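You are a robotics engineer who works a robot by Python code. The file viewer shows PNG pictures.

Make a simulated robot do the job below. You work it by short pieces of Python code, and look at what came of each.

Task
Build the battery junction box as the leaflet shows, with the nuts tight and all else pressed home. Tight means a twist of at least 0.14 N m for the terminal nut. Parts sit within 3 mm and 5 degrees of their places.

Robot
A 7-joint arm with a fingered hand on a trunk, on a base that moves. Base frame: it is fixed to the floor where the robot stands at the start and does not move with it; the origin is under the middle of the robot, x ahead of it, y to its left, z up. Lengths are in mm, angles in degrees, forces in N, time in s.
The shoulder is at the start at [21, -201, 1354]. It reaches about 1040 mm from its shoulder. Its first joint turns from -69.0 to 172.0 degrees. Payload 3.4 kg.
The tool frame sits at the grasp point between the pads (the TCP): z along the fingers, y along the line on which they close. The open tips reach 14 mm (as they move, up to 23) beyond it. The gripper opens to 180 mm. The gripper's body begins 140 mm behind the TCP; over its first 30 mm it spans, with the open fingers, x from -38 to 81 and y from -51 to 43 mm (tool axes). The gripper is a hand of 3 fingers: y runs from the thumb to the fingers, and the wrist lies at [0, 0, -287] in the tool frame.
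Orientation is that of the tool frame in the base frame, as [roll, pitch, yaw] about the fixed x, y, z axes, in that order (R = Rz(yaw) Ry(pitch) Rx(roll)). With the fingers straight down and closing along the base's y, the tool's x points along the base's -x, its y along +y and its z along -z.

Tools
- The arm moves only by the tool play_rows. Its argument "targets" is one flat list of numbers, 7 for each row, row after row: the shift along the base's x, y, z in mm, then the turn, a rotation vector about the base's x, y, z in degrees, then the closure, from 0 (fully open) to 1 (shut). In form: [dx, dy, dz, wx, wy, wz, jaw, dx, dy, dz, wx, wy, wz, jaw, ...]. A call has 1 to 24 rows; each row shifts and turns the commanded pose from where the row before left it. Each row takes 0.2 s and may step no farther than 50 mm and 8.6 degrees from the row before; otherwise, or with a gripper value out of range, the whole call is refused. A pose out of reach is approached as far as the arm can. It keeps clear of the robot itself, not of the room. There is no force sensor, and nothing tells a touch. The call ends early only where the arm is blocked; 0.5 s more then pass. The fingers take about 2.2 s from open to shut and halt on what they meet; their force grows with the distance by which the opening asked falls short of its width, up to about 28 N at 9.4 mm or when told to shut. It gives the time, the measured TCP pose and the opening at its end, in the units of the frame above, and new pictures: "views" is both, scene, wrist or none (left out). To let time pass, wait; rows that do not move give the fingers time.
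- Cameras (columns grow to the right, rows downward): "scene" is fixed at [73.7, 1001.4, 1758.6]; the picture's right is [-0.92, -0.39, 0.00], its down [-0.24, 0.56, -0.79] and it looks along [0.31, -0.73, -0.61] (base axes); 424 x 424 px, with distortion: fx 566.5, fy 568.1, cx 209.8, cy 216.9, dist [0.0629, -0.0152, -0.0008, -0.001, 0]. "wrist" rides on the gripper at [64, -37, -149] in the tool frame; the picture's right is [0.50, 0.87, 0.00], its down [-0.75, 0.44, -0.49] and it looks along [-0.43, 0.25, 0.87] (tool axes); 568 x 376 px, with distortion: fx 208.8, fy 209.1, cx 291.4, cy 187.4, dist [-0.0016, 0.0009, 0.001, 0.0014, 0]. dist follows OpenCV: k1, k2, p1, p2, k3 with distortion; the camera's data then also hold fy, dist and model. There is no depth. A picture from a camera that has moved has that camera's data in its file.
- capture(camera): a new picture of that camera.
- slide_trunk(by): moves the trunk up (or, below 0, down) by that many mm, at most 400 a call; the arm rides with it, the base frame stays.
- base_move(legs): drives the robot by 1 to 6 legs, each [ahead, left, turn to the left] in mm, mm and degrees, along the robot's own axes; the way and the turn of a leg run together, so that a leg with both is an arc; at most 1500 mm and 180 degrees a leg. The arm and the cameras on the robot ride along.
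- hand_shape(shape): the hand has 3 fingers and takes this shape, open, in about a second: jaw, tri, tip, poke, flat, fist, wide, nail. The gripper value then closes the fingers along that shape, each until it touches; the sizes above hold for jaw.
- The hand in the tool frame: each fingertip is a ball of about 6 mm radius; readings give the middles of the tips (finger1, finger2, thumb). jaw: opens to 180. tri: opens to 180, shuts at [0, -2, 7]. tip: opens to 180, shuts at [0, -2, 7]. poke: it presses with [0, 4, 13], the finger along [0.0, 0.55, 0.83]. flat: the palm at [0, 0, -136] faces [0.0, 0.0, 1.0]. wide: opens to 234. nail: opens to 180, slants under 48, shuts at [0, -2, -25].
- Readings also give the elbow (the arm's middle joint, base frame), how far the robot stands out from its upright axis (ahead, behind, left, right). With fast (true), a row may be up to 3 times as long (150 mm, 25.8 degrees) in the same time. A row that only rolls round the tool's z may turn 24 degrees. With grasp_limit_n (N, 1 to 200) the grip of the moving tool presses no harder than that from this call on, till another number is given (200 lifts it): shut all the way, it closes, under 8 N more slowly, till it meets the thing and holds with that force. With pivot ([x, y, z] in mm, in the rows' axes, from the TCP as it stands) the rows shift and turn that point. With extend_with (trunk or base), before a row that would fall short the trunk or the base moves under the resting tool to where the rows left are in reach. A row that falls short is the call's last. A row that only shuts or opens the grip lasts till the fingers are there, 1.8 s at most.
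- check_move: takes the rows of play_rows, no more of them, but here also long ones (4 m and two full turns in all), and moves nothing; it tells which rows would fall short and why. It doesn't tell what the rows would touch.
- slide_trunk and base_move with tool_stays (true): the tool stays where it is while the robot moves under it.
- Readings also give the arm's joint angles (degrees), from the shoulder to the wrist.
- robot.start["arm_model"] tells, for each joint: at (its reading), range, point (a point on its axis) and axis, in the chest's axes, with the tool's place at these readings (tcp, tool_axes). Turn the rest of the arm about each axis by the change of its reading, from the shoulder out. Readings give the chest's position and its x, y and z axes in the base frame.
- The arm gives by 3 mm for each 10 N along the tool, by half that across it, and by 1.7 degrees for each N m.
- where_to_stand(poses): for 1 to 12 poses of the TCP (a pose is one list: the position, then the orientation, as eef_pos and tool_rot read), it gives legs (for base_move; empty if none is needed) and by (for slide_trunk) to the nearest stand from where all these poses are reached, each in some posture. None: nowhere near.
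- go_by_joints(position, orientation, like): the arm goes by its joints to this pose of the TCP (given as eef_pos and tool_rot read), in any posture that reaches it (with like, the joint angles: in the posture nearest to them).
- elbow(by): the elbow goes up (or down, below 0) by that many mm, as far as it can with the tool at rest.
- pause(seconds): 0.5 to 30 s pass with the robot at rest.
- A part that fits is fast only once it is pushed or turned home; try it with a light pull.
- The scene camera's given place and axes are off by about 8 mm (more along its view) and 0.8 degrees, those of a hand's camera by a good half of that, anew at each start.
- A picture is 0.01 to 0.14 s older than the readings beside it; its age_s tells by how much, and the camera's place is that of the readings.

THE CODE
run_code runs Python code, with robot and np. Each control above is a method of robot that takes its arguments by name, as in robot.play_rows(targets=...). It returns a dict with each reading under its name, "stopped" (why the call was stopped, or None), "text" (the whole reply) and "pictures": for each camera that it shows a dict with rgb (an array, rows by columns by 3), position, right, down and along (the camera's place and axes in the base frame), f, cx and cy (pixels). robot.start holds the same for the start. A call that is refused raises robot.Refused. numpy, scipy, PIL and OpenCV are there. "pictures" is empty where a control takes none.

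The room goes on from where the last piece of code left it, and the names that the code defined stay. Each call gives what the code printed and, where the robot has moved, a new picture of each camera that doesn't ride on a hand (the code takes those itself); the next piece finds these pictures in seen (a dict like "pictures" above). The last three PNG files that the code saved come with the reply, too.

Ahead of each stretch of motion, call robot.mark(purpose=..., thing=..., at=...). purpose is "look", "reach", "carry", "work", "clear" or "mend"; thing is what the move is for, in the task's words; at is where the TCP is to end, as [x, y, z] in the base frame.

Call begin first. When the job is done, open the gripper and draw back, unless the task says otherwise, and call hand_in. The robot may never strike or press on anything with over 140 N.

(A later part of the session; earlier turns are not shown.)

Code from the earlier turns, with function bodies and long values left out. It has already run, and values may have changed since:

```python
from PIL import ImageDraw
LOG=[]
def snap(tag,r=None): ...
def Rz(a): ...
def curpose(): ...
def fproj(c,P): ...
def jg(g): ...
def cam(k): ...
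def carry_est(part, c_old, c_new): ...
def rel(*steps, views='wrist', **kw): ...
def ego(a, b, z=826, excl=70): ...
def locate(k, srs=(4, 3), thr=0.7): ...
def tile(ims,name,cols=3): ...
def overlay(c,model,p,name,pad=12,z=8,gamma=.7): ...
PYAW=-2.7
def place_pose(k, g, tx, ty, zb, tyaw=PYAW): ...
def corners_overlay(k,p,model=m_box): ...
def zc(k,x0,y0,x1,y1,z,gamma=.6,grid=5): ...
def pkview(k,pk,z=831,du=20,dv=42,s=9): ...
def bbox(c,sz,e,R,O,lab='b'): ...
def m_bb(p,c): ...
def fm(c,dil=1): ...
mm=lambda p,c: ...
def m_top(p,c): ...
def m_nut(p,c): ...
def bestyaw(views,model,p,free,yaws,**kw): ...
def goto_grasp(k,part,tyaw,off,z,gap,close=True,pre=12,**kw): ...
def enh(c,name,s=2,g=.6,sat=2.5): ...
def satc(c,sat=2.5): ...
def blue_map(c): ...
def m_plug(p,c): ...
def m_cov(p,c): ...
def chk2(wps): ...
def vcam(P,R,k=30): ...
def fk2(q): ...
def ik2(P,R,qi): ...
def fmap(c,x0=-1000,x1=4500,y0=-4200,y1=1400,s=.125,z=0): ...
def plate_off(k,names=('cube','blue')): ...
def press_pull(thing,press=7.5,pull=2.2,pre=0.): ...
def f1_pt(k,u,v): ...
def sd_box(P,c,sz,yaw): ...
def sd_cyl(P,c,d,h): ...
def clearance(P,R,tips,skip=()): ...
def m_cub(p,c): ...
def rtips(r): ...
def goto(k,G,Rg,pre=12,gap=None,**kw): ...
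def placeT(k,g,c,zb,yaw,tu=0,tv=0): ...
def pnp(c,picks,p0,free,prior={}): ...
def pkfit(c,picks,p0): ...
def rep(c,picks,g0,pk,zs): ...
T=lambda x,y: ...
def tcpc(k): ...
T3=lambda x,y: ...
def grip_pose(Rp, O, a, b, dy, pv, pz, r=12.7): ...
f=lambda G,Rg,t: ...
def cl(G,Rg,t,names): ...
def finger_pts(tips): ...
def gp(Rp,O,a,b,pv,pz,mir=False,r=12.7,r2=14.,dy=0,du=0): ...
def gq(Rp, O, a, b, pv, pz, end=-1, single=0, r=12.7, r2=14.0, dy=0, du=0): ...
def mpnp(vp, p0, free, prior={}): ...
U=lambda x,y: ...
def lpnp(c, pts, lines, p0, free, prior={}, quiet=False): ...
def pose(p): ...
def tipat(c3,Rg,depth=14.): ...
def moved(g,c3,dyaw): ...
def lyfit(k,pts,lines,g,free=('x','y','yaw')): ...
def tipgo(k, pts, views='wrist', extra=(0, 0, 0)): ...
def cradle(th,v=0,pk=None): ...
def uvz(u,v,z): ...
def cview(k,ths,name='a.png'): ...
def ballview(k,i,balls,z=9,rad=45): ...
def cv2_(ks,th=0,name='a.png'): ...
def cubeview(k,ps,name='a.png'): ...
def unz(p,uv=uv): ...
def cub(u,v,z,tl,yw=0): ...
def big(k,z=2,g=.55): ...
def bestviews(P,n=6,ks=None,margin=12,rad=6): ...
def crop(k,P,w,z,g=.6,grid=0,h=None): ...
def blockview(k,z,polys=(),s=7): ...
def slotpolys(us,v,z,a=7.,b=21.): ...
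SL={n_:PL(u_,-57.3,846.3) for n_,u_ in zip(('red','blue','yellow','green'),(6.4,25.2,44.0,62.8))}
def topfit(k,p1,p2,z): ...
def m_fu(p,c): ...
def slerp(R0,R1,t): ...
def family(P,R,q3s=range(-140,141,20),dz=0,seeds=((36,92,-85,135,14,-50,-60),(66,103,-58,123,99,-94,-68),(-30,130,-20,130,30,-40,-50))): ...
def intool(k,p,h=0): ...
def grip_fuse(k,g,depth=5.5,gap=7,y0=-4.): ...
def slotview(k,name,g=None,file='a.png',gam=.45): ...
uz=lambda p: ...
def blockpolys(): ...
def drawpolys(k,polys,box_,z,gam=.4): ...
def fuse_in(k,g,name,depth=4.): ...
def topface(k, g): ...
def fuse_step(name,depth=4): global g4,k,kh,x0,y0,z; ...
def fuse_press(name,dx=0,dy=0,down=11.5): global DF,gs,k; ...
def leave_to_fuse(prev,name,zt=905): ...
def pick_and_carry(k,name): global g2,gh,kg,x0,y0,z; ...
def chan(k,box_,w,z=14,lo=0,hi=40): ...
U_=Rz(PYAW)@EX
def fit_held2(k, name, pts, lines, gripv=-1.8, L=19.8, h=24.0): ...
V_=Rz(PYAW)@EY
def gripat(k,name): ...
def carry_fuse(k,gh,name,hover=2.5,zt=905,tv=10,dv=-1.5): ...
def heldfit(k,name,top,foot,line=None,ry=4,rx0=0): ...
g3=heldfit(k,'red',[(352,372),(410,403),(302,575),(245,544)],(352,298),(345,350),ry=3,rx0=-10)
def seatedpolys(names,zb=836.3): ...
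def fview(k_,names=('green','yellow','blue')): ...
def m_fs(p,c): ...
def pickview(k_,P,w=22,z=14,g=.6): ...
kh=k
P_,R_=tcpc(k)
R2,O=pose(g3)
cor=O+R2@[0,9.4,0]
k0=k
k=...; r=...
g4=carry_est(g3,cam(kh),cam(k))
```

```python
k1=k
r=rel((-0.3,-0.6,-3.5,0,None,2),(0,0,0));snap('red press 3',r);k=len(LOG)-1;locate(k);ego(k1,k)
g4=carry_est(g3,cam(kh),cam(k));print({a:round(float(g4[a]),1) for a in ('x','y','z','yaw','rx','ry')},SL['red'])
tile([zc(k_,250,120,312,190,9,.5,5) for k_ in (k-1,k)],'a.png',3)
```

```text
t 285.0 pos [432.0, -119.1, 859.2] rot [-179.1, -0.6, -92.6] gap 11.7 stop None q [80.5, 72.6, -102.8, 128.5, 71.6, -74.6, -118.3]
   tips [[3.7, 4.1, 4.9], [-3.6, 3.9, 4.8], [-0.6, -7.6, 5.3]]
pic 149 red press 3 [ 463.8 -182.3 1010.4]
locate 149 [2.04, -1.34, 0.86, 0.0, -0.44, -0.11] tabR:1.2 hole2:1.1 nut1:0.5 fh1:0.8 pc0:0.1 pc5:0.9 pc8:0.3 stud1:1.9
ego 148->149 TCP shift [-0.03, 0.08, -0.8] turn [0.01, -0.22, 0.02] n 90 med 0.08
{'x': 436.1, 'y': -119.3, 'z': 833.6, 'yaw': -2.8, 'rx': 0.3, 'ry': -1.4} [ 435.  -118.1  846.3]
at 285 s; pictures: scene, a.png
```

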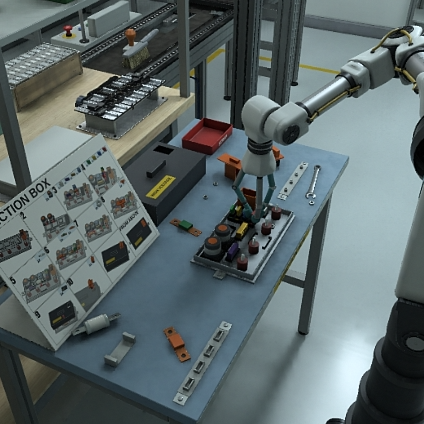

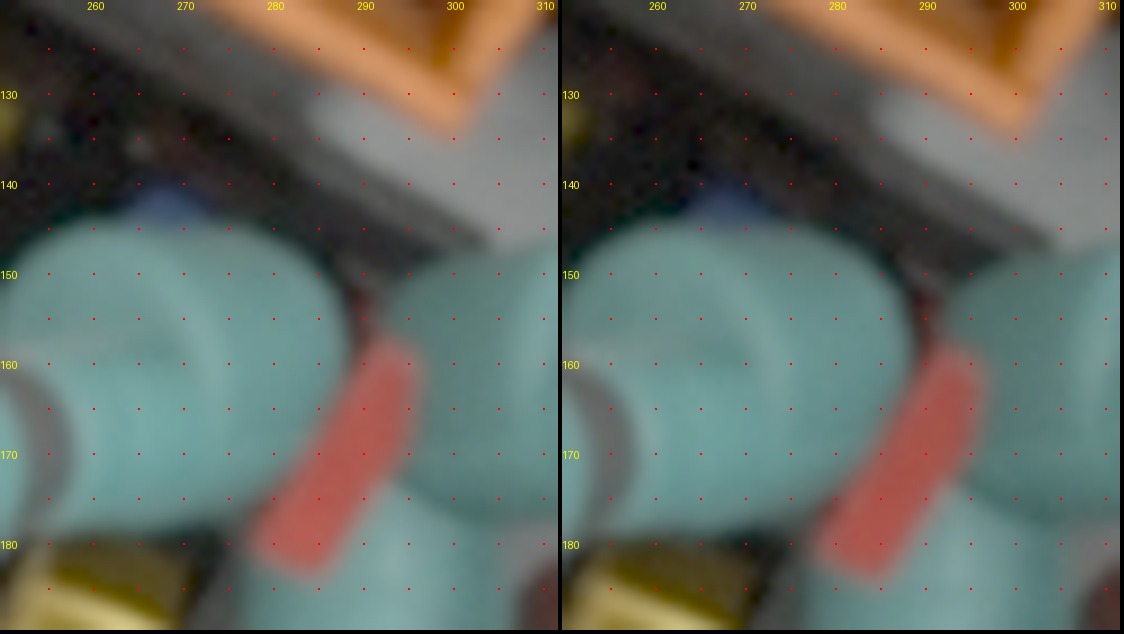

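```python
k1=k
r=rel((0,1.6,7.3,0,None,2),(0,0,0));snap('red unloaded',r);k=len(LOG)-1;locate(k);ego(k1,k)
r=rel((0,0.5,2.6,0,None,1),(0,0,0));snap('red pull',r);k=len(LOG)-1;locate(k);ego(k1,k)
tile([zc(k_,250,120,312,190,9,.5,5) for k_ in (k-2,k-1,k)],'a.png',3)
```

```text
t 285.8 pos [431.7, -119.0, 859.7] rot [-179.5, -0.7, -92.4] gap 11.2 stop None q [80.6, 72.6, -102.7, 128.6, 72.0, -75.0, -118.3]
   tips [[3.7, 4.1, 4.9], [-3.6, 3.9, 4.8], [-0.6, -7.6, 5.3]]
pic 150 red unloaded [ 464.8 -182.3 1009.6]
locate 150 [2.75, -0.85, 0.0, -0.01, -0.52, 0.0] tabR:1.0 hole2:0.3 nut1:0.5 pc0:0.2 pc5:1.8 pc8:0.4 stud1:2.0
ego 149->150 TCP shift [-0.24, 0.05, 0.53] turn [0.02, 0.33, -0.02] n 92 med 0.07
t 286.4 pos [432.0, -119.6, 860.4] rot [-179.5, -0.7, -92.6] gap 11.1 stop None q [80.7, 72.5, -102.6, 128.8, 72.2, -75.3, -118.1]
   tips [[3.7, 4.1, 4.9], [-3.6, 3.9, 4.8], [0.1, -8.7, 4.7]]
pic 151 red pull [ 464.3 -182.8 1011. ]
locate 151 [1.77, -0.76, 0.84, -0.04, -0.48, -0.01] tabR:0.9 hole2:0.6 nut1:1.0 pc0:0.1 pc5:1.1 pc8:0.3 stud1:1.9
ego 149->151 TCP shift [-0.42, 0.33, 1.05] turn [-0.08, 0.5, -0.06] n 92 med 0.12
at 286 s; pictures: scene, a.png
```

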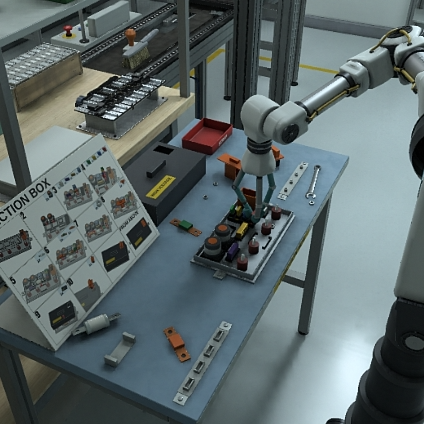

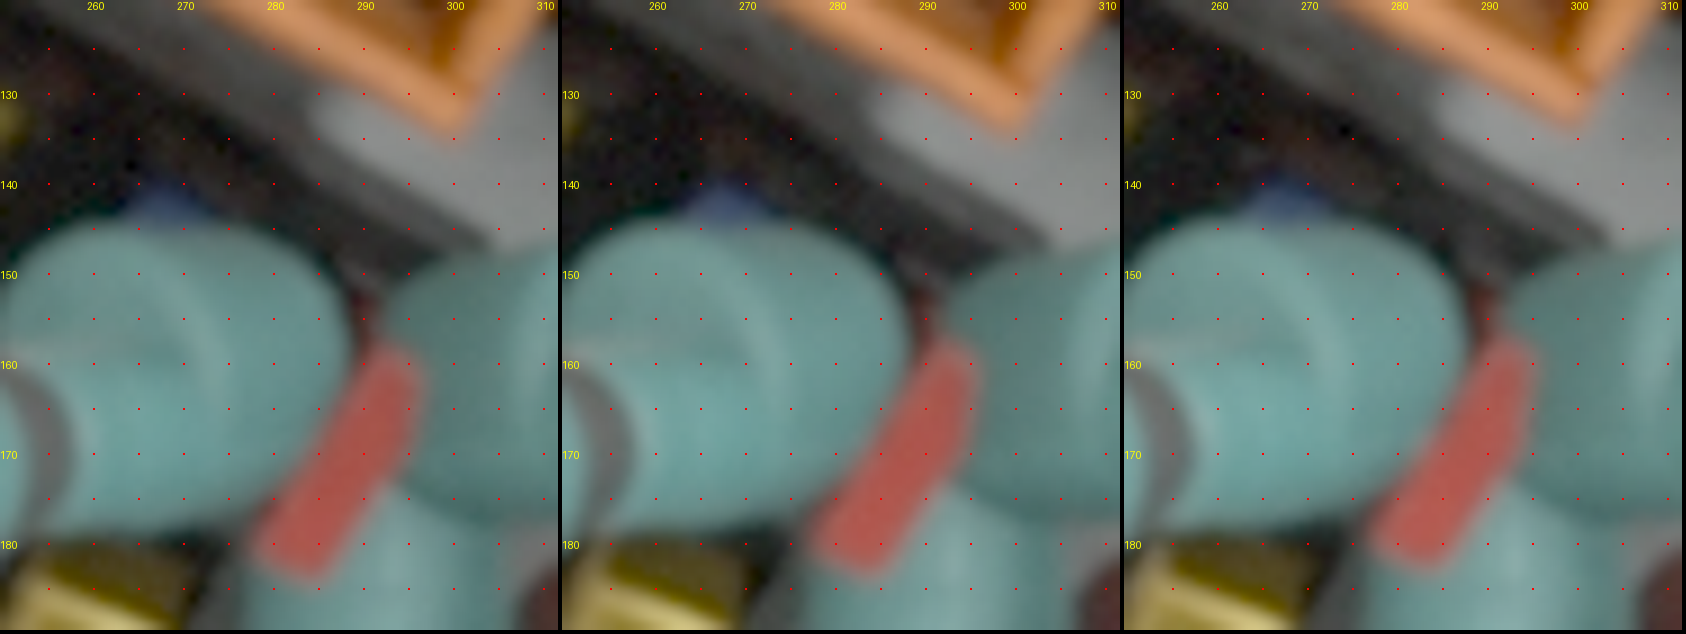

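```python
r=rel((0,0.3,1.8,0,None,1),(0,0,0));snap('red pull 2',r);k=len(LOG)-1;locate(k);ego(k1,k)
tile([zc(k_,250,120,312,190,9,.5,5) for k_ in (k-1,k)],'a.png',3)
```

```text
t 286.8 pos [431.8, -119.5, 860.8] rot [-179.7, -0.8, -92.4] gap 10.8 stop None q [80.8, 72.5, -102.5, 128.9, 72.3, -75.5, -118.0]
   tips [[3.7, 4.1, 4.9], [-4.1, 3.2, 5.0], [0.1, -8.7, 4.7]]
pic 152 red pull 2 [ 464.4 -182.6 1011.3]
locate 152 [1.56, -0.47, 0.87, -0.03, -0.46, -0.08] tabR:1.3 hole2:1.1 nut1:0.6 fh1:0.8 pc0:0.1 pc5:1.4 pc8:0.2 stud1:1.1
ego 149->152 TCP shift [-0.6, 0.49, 1.6] turn [-0.06, 0.67, -0.05] n 92 med 0.13
at 287 s; pictures: scene, a.png
```

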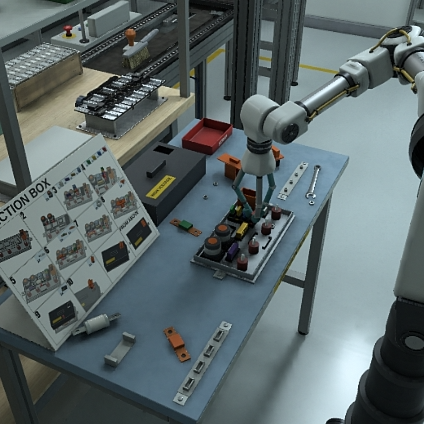

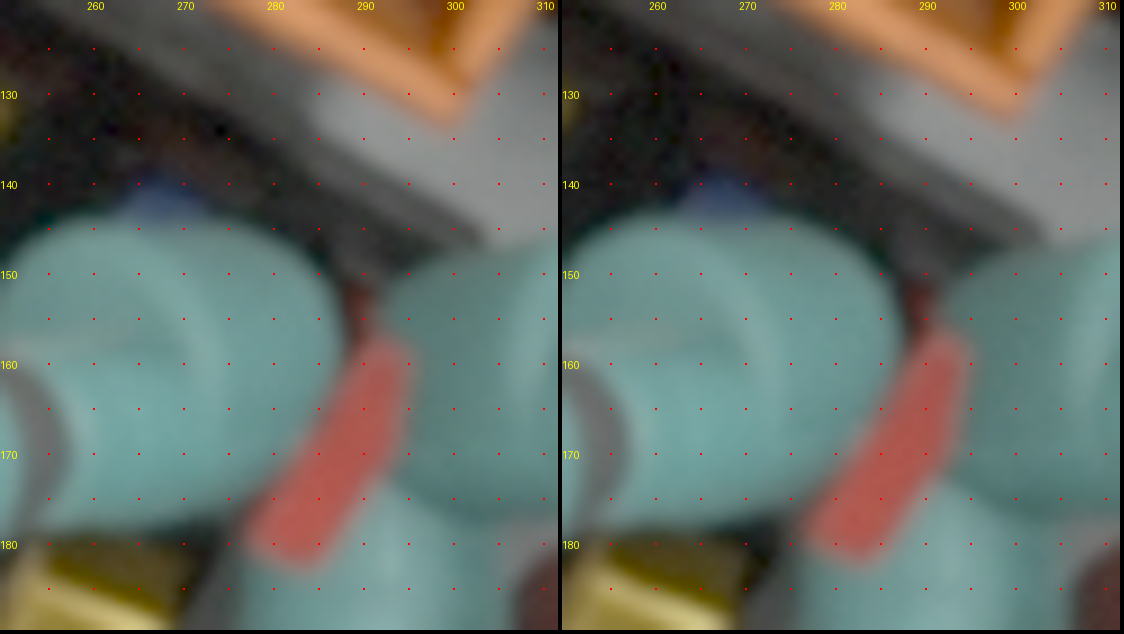

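```python
robot.mark(purpose='clear',thing='red blade fuse',at=[431,-119,888])
r=rel((0,-0.4,-2.6,0,jg(14),2),(0,0,0),(-0.5,0,6,0,None,1),(0,0,14,0,None,1),(0,0,8,0,1.0,2),(0,0,0));snap('left red',r);k=len(LOG)-1;locate(k)
def fview(k_,names=('green','yellow','blue','red'),zb=835.,z=9):
    u=fproj(cam(k_),np.array([SL['yellow']+[-8,0,8]]))[0].astype(int);I=drawpolys(k_,seatedpolys(names,zb),(u[0]-52,u[1]-42,u[0]+52,u[1]+48),z,.5);ImageDraw.Draw(I).text((4,4),'%d %s'%(k_,LOG[k_]['tag']),fill=(255,255,0));return I
tile([fview(k,()),fview(k)],'a.png',2)
```

```text
t 289.0 pos [430.0, -120.1, 887.4] rot [-179.8, -0.8, -92.4] gap 0.0 stop None q [82.8, 73.5, -100.3, 130.3, 75.4, -78.5, -118.5]
   tips [[4.8, 2.6, 7.9], [-4.6, 3.0, 8.7], [0.3, -6.7, 7.8]]
pic 153 left red [ 464.  -183.1 1038.2]
locate 153 [0.3, -0.92, 0.63, -0.11, -0.15, 0.09] tabR:1.2 hole1:0.6 hole2:0.4 nut1:1.7 slot1:0.2 pc5:0.9 stud1:0.8
at 289 s; pictures: scene, a.png
```

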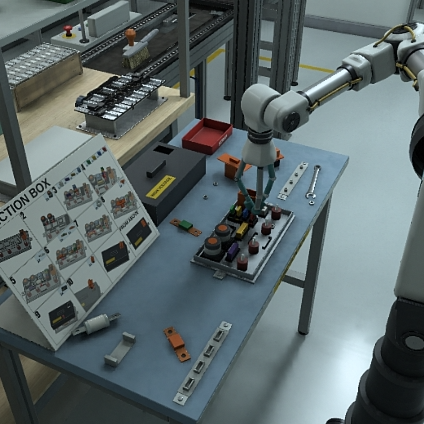

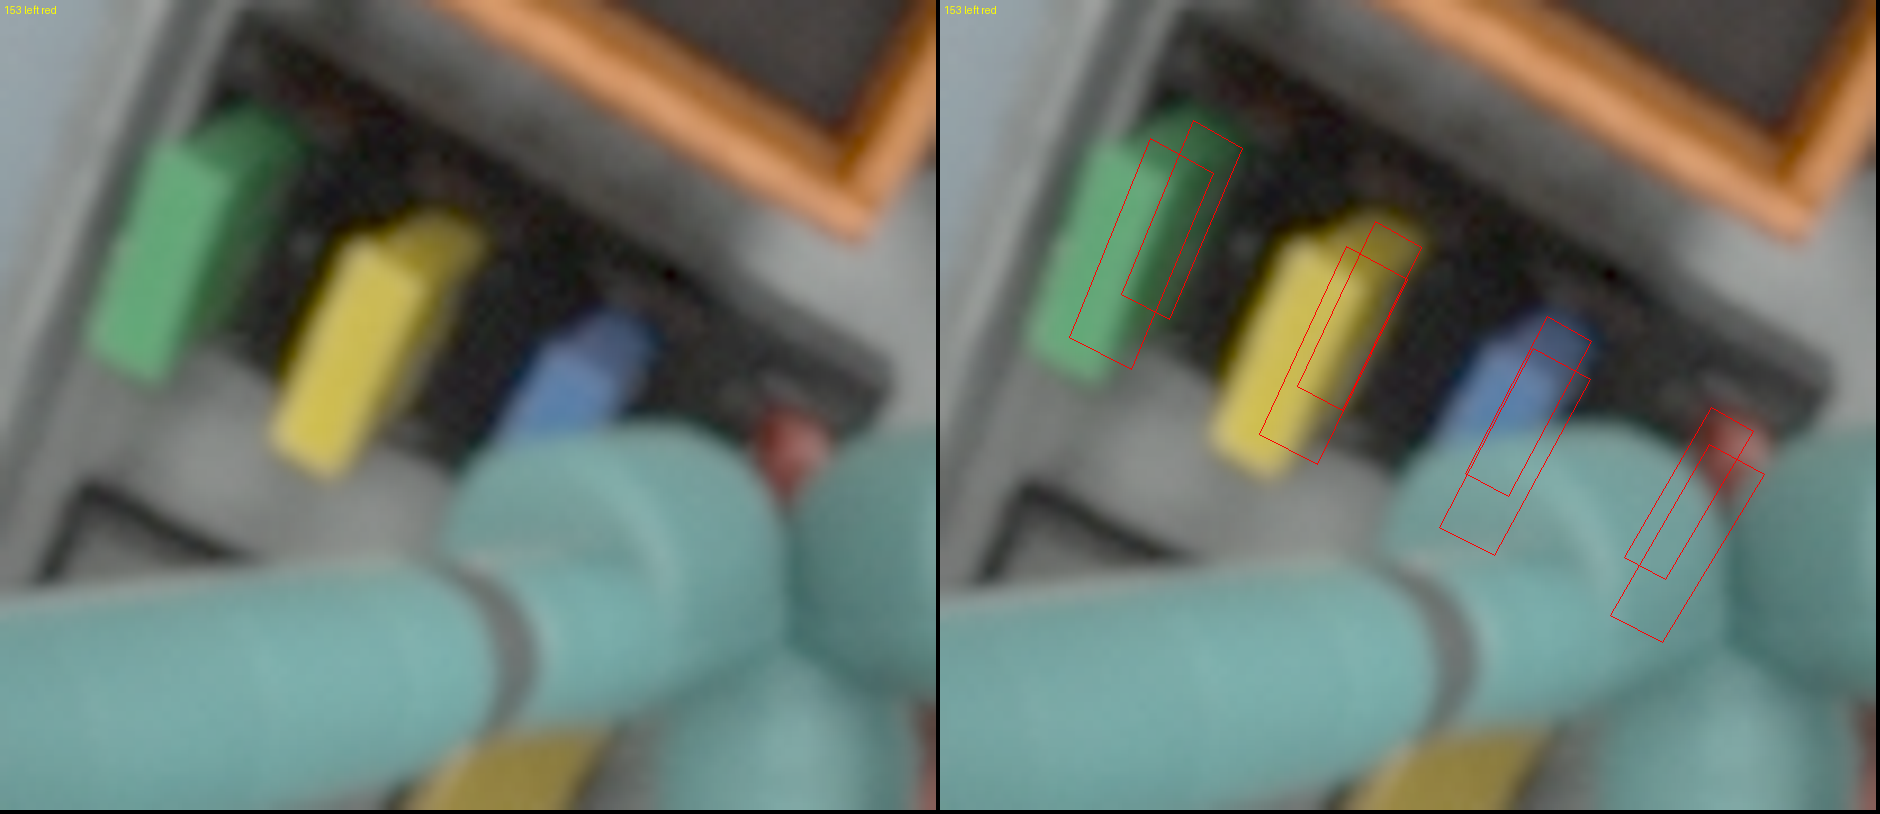

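```python
def ontop(k,name,du=3.4,ztop=862.8):
    P_,R_=tcpc(k);T=np.r_[(SL[name]+du*U_-0.7*V_)[:2],ztop];G=T-R_@[0,3.3,15.5];d=G-P_;print('d',d)
    robot.mark(purpose='mend',thing=name+' blade fuse',at=[float(G[0]-du),float(G[1]),float(G[2]-4)])
    return d
d=ontop(k,'blue')
r=rel((d[0],d[1],d[2]+3.5,0,None,2),(0,0,-4.8,0,None,2),(0,0,0),grasp_limit_n=20);snap('on blue',r);k=len(LOG)-1;locate(k);print(tcpc(k)[0]);k0=k
r=rel((*(-4.0*U_)[:2],-0.2,0,None,3),(0,0,0));snap('blue righted',r);k=len(LOG)-1;locate(k);ego(k0,k)
tile([fview(k0),fview(k)],'a.png',2)
```

```text
d [29.9  0.3 -8.5]
t 290.3 pos [460.1, -118.3, 880.4] rot [-179.7, -0.8, -92.4] gap 0.0 stop None q [86.4, 69.8, -103.6, 125.3, 77.2, -76.9, -120.0]
   tips [[3.8, 2.1, 6.2], [-3.0, 3.2, 6.7], [0.3, -3.6, 5.1]]
pic 154 on blue [ 493.5 -182.3 1030.1]
locate 154 [0.52, -0.34, 0.93, -0.21, -0.24, 0.02] tabR:1.3 hole2:0.2 nut1:1.0 bh1:0.1 pc1:0.2 pc2:0.1 pc5:0.7 pc8:0.9 orB2:0.2
[ 459.9 -118.4  878.7]
t 291.3 pos [456.1, -117.5, 879.0] rot [-179.7, -0.7, -92.4] gap 0.0 stop None q [86.3, 70.3, -103.7, 125.9, 76.9, -76.9, -119.8]
   tips [[3.8, 2.1, 6.2], [-2.6, 2.5, 8.2], [0.3, -3.6, 5.1]]
pic 155 blue righted [ 490.  -181.9 1029.5]
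locate 155 [1.87, -0.43, 0.13, -0.07, -0.47, 0.06] tabR:0.8 hole2:0.6 nut1:1.0 pc2:0.3 pc5:0.8 pc8:0.5 stud1:2.2 orB2:0.3
ego 154->155 TCP shift [-3.65, -0.53, -0.49] turn [0.09, -0.05, 0.01] n 83 med 0.18
at 291 s; pictures: scene, a.png
```

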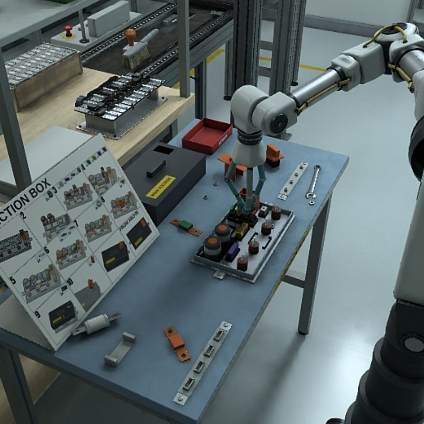

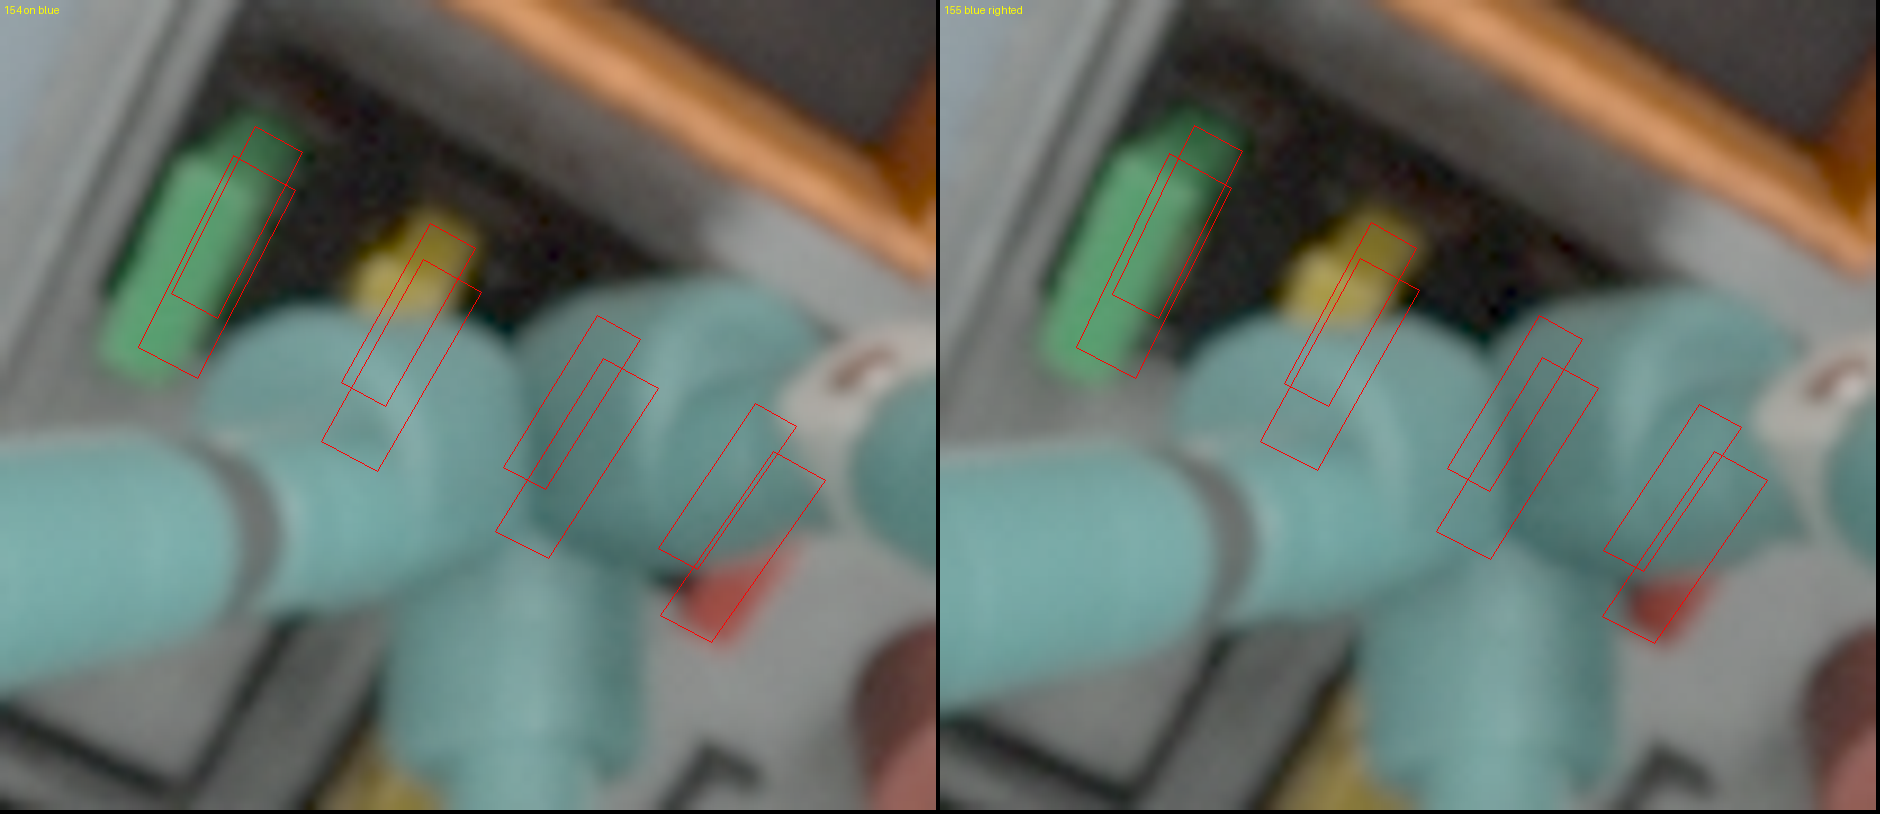

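```python
r=rel((*(3.6*U_)[:2],0,0,None,1),(0,-0.6,-2.9,0,None,2),(0,0,0));snap('on blue 2',r);k=len(LOG)-1;locate(k);ego(k0,k);k0=k
r=rel((*(-4.2*U_)[:2],-0.2,0,None,3),(0,0,0));snap('blue righted 2',r);k=len(LOG)-1;locate(k);ego(k0,k);print(tcpc(k)[0])
tile([fview(k0),fview(k)],'a.png',2)
```

```text
t 292.1 pos [461.0, -117.5, 878.7] rot [-179.7, -0.7, -92.4] gap 0.0 stop None q [86.1, 69.9, -103.5, 125.0, 77.1, -76.8, -120.2]
   tips [[3.8, 2.1, 6.2], [-3.0, 3.0, 7.2], [0.3, -3.6, 5.1]]
pic 156 on blue 2 [ 493.4 -182.9 1028.9]
locate 156 [0.3, -0.65, 1.22, -0.07, -0.17, 0.14] tabR:1.5 hole2:0.3 nut1:0.9 pc1:0.2 pc2:0.2 pc5:0.7 pc8:1.0 stud1:1.4 orB2:0.1
ego 154->156 TCP shift [0.0, -0.87, -1.45] turn [0.01, -0.05, -0.03] n 83 med 0.09
t 293.1 pos [456.0, -118.7, 877.3] rot [-179.7, -0.7, -92.4] gap 0.0 stop None q [85.9, 70.2, -103.6, 125.7, 76.7, -76.7, -119.9]
   tips [[3.8, 2.1, 6.2], [-3.8, 2.6, 6.7], [0.3, -3.6, 5.1]]
pic 157 blue righted 2 [ 489.3 -181.5 1028. ]
locate 157 [1.82, -1.73, -0.02, -0.01, -0.64, 0.08] tabR:0.7 hole2:0.6 nut1:0.5 pc2:0.3 pc5:0.7 pc8:0.5 stud1:2.1 orB2:0.5
ego 156->157 TCP shift [-3.58, 0.32, -0.95] turn [0.03, -0.07, 0.02] n 87 med 0.15
[ 456.5 -119.4  876.7]
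at 293 s; pictures: scene, a.png
```

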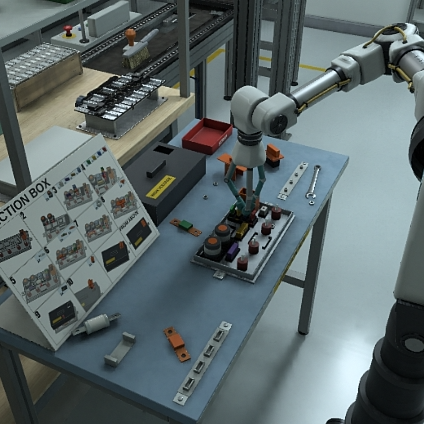

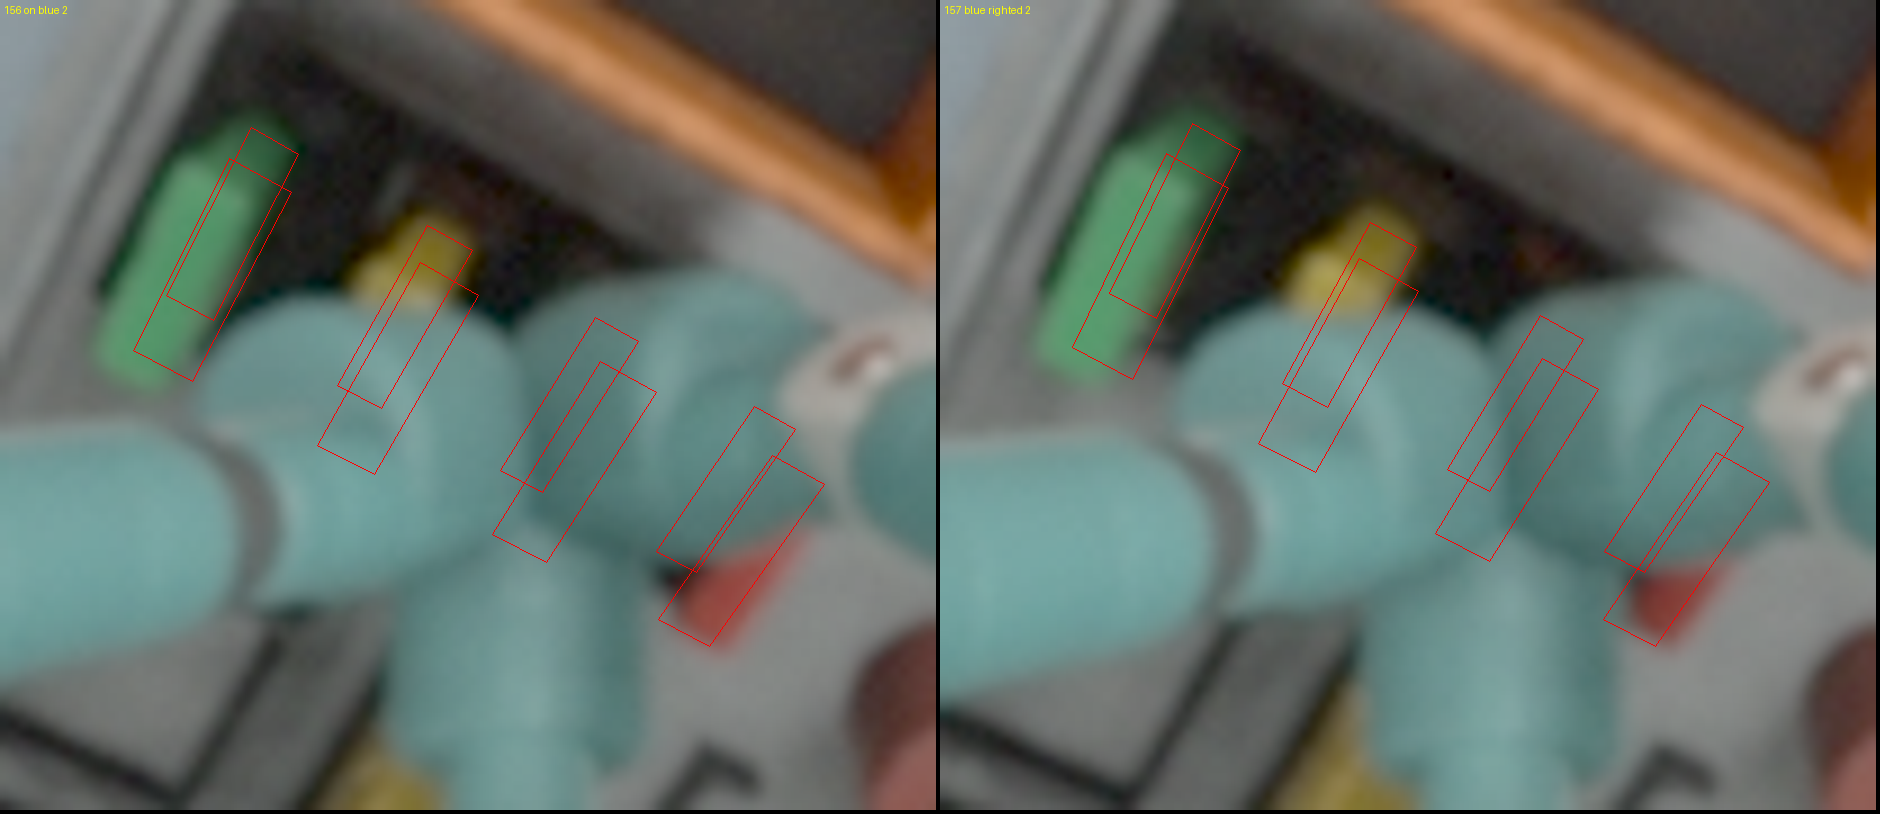

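```python
robot.mark(purpose='work',thing='blue blade fuse',at=[456.5,-119.4,872.5]);k0=k
r=rel((0,-1.2,-6,0,None,3),(0,0,0));snap('blue top press',r);k=len(LOG)-1;locate(k);ego(k0,k)
r=rel((0,-0.9,-3.5,0,None,2),(0,0,0));snap('blue top press 2',r);k=len(LOG)-1;locate(k);ego(k0,k);print(tcpc(k)[0])
tile([fview(k-1),fview(k)],'a.png',2)
```

```text
t 294.0 pos [456.2, -118.2, 877.2] rot [-179.5, -0.5, -92.5] gap 0.0 stop None q [85.6, 70.2, -103.5, 125.4, 76.5, -76.4, -120.1]
   tips [[3.8, 2.1, 6.2], [-3.8, 2.6, 6.7], [0.3, -3.6, 5.1]]
pic 158 blue top press [ 489.2 -183.3 1027.8]
locate 158 [0.04, -0.51, 1.74, -0.11, -0.26, 0.03] tabR:1.2 hole2:0.3 nut1:1.2 pc2:0.2 pc5:0.7 pc8:0.6 stud1:1.9 orB2:0.1
ego 157->158 TCP shift [0.07, -0.06, -0.94] turn [-0.01, -0.19, 0.02] n 89 med 0.06
t 294.7 pos [456.6, -118.4, 876.9] rot [-179.5, -0.5, -92.5] gap 0.0 stop None q [85.5, 70.2, -103.5, 125.1, 76.5, -76.3, -120.4]
   tips [[3.8, 2.1, 6.2], [-3.8, 2.6, 6.7], [0.3, -3.6, 5.1]]
pic 159 blue top press 2 [ 489.5 -183.5 1027.5]
locate 159 [0.03, -0.61, 1.85, -0.12, -0.24, 0.04] tabR:1.2 hole2:0.5 nut1:1.2 pc2:0.2 pc5:0.8 pc8:0.8 stud1:1.8 orB2:0.1
ego 157->159 TCP shift [0.42, -0.24, -1.24] turn [-0.01, -0.23, 0.04] n 89 med 0.07
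[ 457.  -118.6  875.3]
at 295 s; pictures: scene, a.png
```

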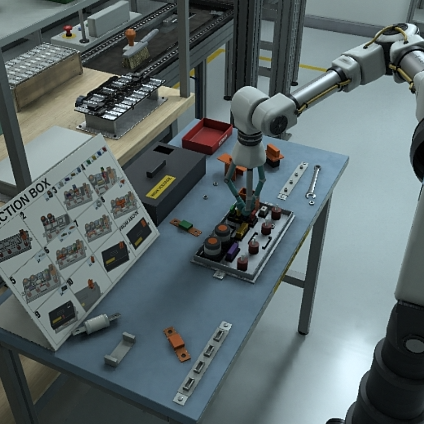

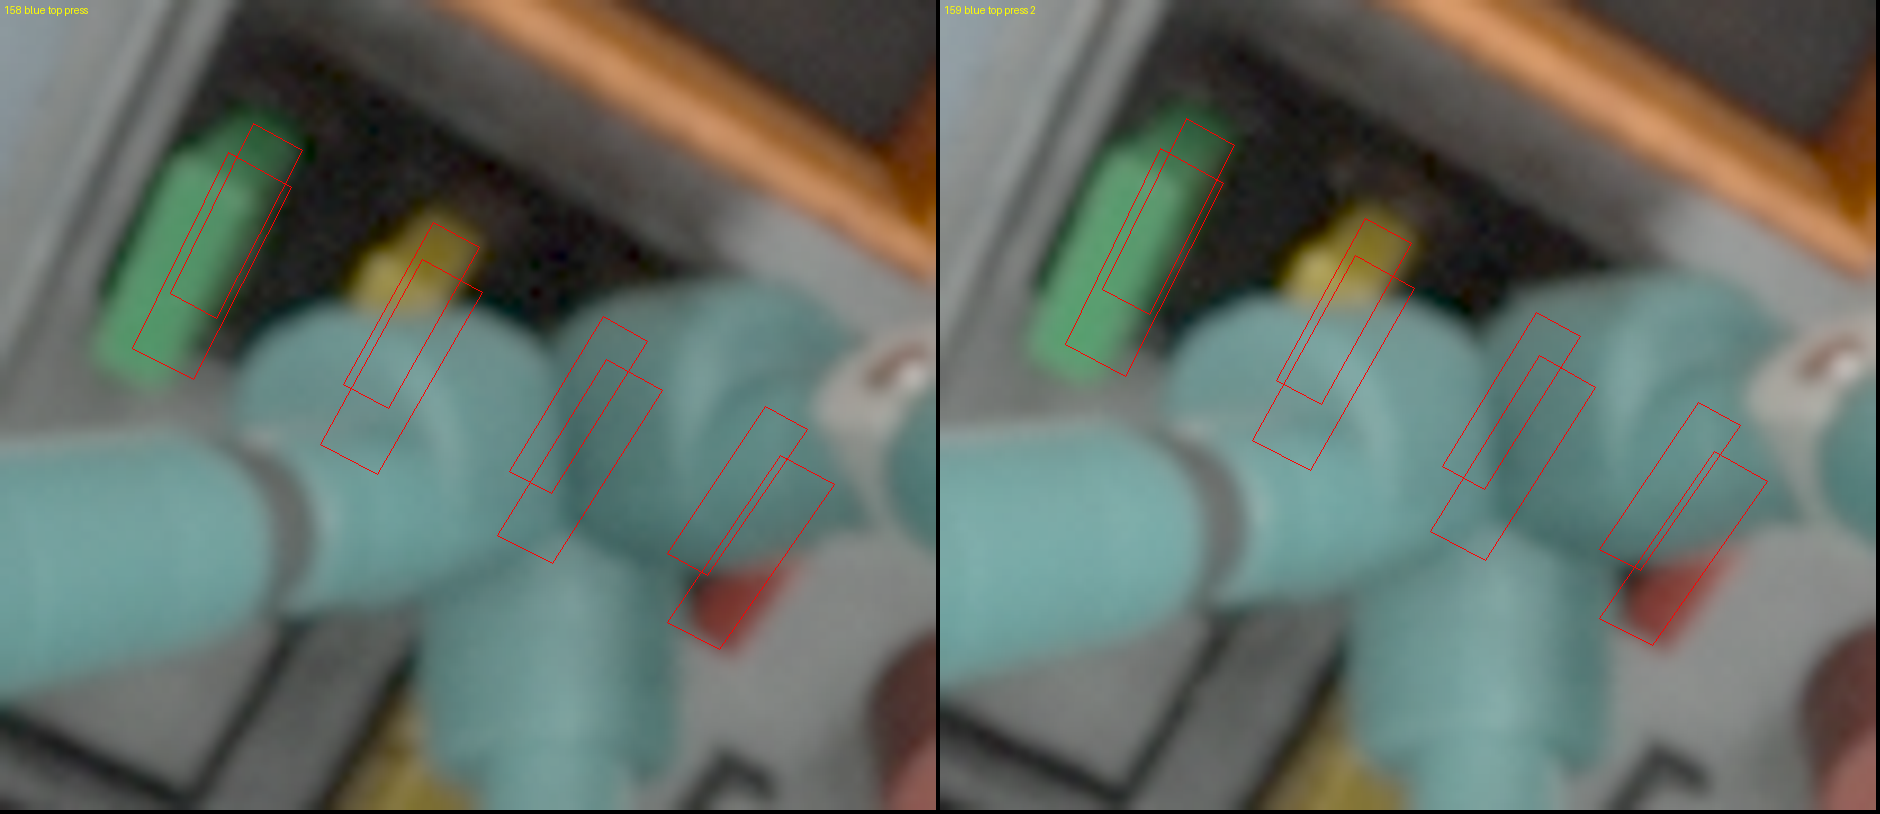

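```python
def next_top(name,du=18.8+4.2):
    global k
    p0,_=curpose();robot.mark(purpose='mend',thing=name+' blade fuse',at=[float(p0[0]+18.8),float(p0[1]-.9),875.5])
    r=rel((0,2.1,10,0,None,2),(*(4*U_)[:2],6,0,None,1),(*((du-4)*U_)[:2],0,0,None,2),(0,0,-6.3,0,None,2),(0,0,0));snap('on '+name,r);k=len(LOG)-1;locate(k);k0=k;print(Rz(-PYAW)@(tcpc(k)[0]-SL[name]))
    r=rel((*(-4.2*U_)[:2],-0.2,0,None,3),(0,0,0));snap(name+' righted',r);k=len(LOG)-1;locate(k);ego(k0,k);print(Rz(-PYAW)@(tcpc(k)[0]-SL[name]))
    tile([fview(k0,zb=838.3),fview(k,zb=838.3)],'a.png',2)
next_top('yellow')
```

```text
t 296.4 pos [479.2, -120.0, 880.6] rot [-179.7, -0.8, -92.6] gap 0.0 stop None q [85.7, 67.8, -102.2, 121.7, 78.1, -77.2, -121.6]
   tips [[3.8, 2.1, 6.2], [-3.6, 2.8, 6.8], [0.3, -3.6, 5.1]]
pic 160 on yellow [ 511.  -182.  1029.6]
locate 160 [1.12, -2.37, 0.0, -0.11, -0.32, 0.01] tabR:1.2 hole2:0.3 nut1:0.4 bh1:0.3 lf1:0.2 pc1:0.4 pc2:0.4 pc8:0.8 stud2:0.3 orB2:0.2
[ 5.9 -0.4 31.7]
t 297.6 pos [475.7, -119.7, 876.6] rot [-179.6, -0.6, -92.5] gap 0.0 stop None q [85.4, 68.3, -102.3, 122.3, 77.6, -77.0, -121.4]
   tips [[3.8, 2.1, 6.2], [-2.8, 1.7, 6.7], [0.3, -3.6, 5.1]]
pic 161 yellow righted [ 506.9 -183.8 1027.8]
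locate 161 [-0.49, -1.26, -0.29, -0.07, -0.23, 0.08] tabR:0.4 hole2:0.7 bh1:0.5 lf1:0.2 pc1:0.4 pc2:0.4 pc8:1.7 stud2:0.3 orB2:0.2
ego 160->161 TCP shift [-3.41, -0.36, -1.75] turn [-0.06, -0.18, 0.02] n 74 med 0.13
[ 2.8 -0.6 30.8]
at 298 s; pictures: scene, a.png
```

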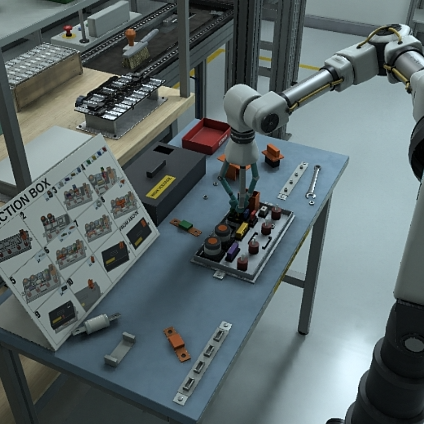

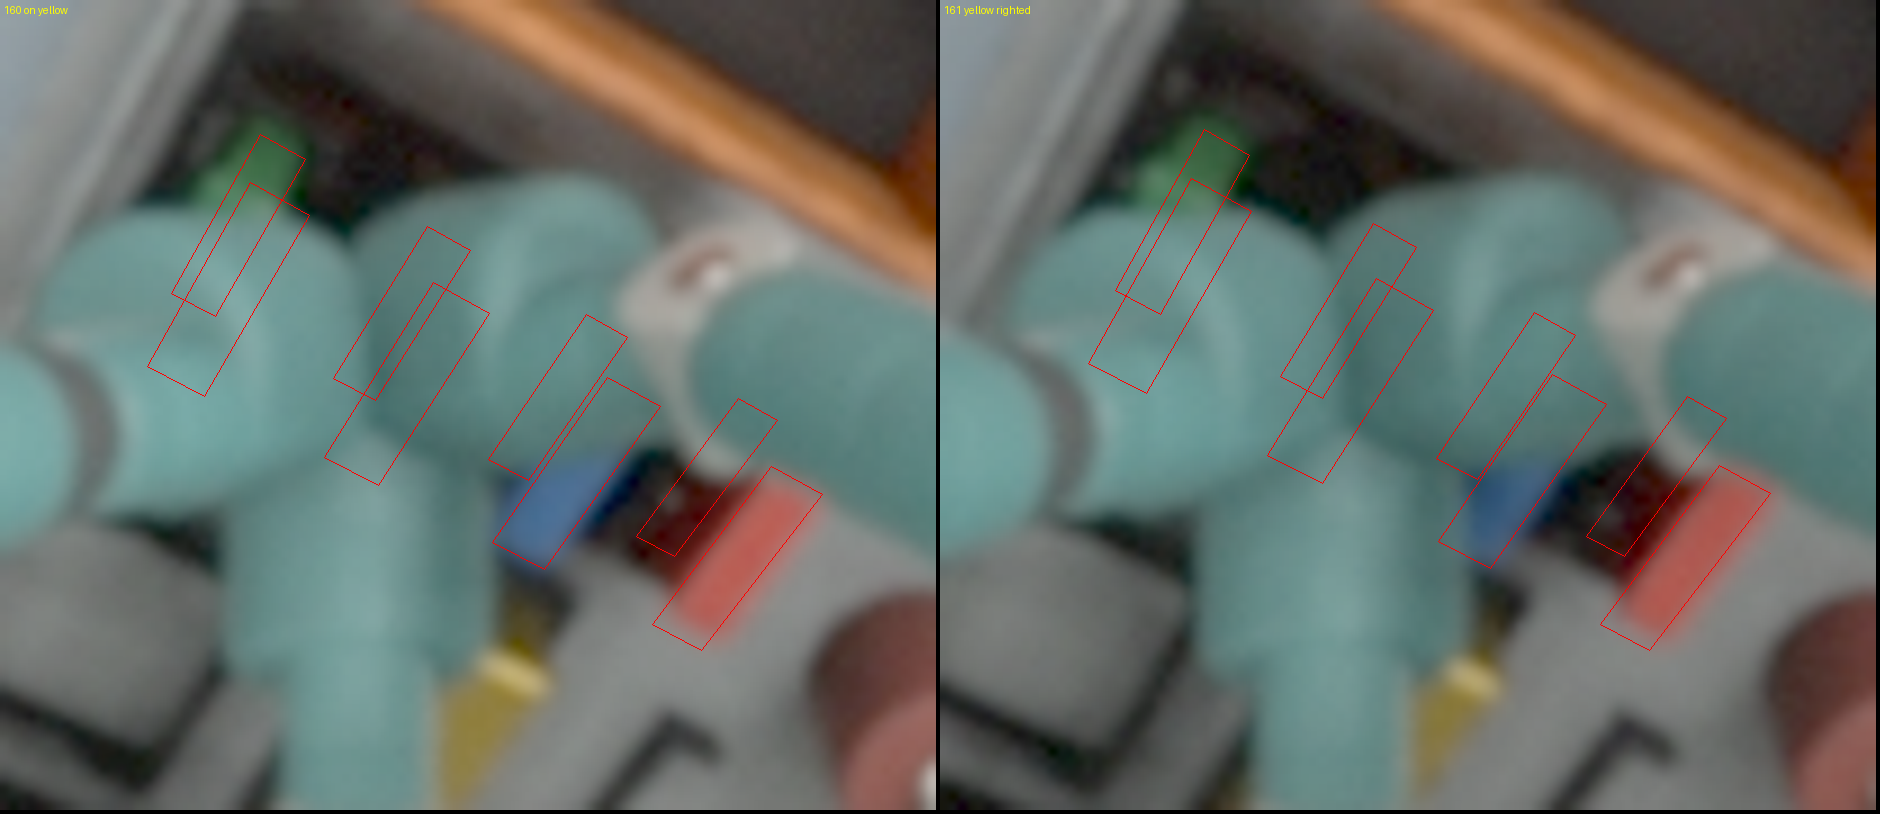

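```python
def top_press(name):
    global k
    p0,_=curpose();robot.mark(purpose='work',thing=name+' blade fuse',at=[float(p0[0]),float(p0[1]),875.5]);k0=k
    r=rel((0,-2.1,-9.5,0,None,4),(0,0,0));snap(name+' top press',r);k=len(LOG)-1;locate(k);ego(k0,k);print(Rz(-PYAW)@(tcpc(k)[0]-SL[name]))
top_press('yellow');next_top('green',18.8+4.5)
```

```text
t 298.6 pos [476.5, -118.9, 876.1] rot [-179.4, -0.7, -92.6] gap 0.0 stop None q [85.1, 68.2, -102.2, 121.8, 77.5, -76.6, -121.8]
   tips [[3.8, 2.1, 6.2], [-3.0, 3.6, 6.7], [0.3, -3.6, 5.1]]
pic 162 yellow top press [ 508.6 -183.  1027.2]
locate 162 [1.59, -1.88, 0.37, -0.13, -0.35, -0.02] tabR:1.0 hole2:0.2 nut1:0.9 bh1:0.3 lf1:0.1 pc1:0.3 pc2:0.2 pc8:1.4 stud2:0.3 orB2:0.0
ego 161->162 TCP shift [0.82, -0.55, -1.07] turn [0.02, -0.18, 0.02] n 81 med 0.08
[ 3.7 -0.9 29.1]
t 300.5 pos [498.2, -120.4, 877.6] rot [-179.7, -0.7, -92.5] gap 0.0 stop None q [85.0, 65.5, -101.7, 117.7, 78.7, -76.6, -123.3]
   tips [[3.8, 2.1, 6.2], [-3.0, 3.6, 6.7], [0.3, -3.6, 5.1]]
pic 163 on green [ 531.3 -183.8 1029.2]
locate 163 [0.47, -2.19, 0.42, -0.01, -0.08, 0.03] tabR:1.0 hole2:0.5 stripb:0.7 bh1:0.3 lf0:0.2 lf1:0.2 pc0:0.2 pc1:0.5 pc2:0.2 stud2:0.7 orB2:0.2 cornerLN:0.4
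[ 7.3 -1.1 31. ]
t 301.6 pos [494.6, -120.4, 877.1] rot [-179.5, -0.8, -92.5] gap 0.0 stop None q [84.9, 65.9, -101.8, 118.5, 78.2, -76.6, -122.9]
   tips [[3.8, 2.1, 6.2], [-3.0, 3.6, 6.7], [0.3, -3.6, 5.1]]
pic 164 green righted [ 528.2 -183.9 1028. ]
locate 164 [0.94, -1.09, 0.2, -0.09, -0.11, 0.03] tabR:0.8 hole2:0.4 stripb:0.8 bh1:0.3 lf0:0.1 lf1:0.2 pc0:0.2 pc1:0.4 pc2:0.3 stud2:0.6 orB2:0.1
ego 163->164 TCP shift [-3.63, 0.2, -0.56] turn [-0.06, -0.13, 0.0] n 55 med 0.17
[ 3.8 -0.9 30.4]
at 302 s; pictures: scene, a.png
```

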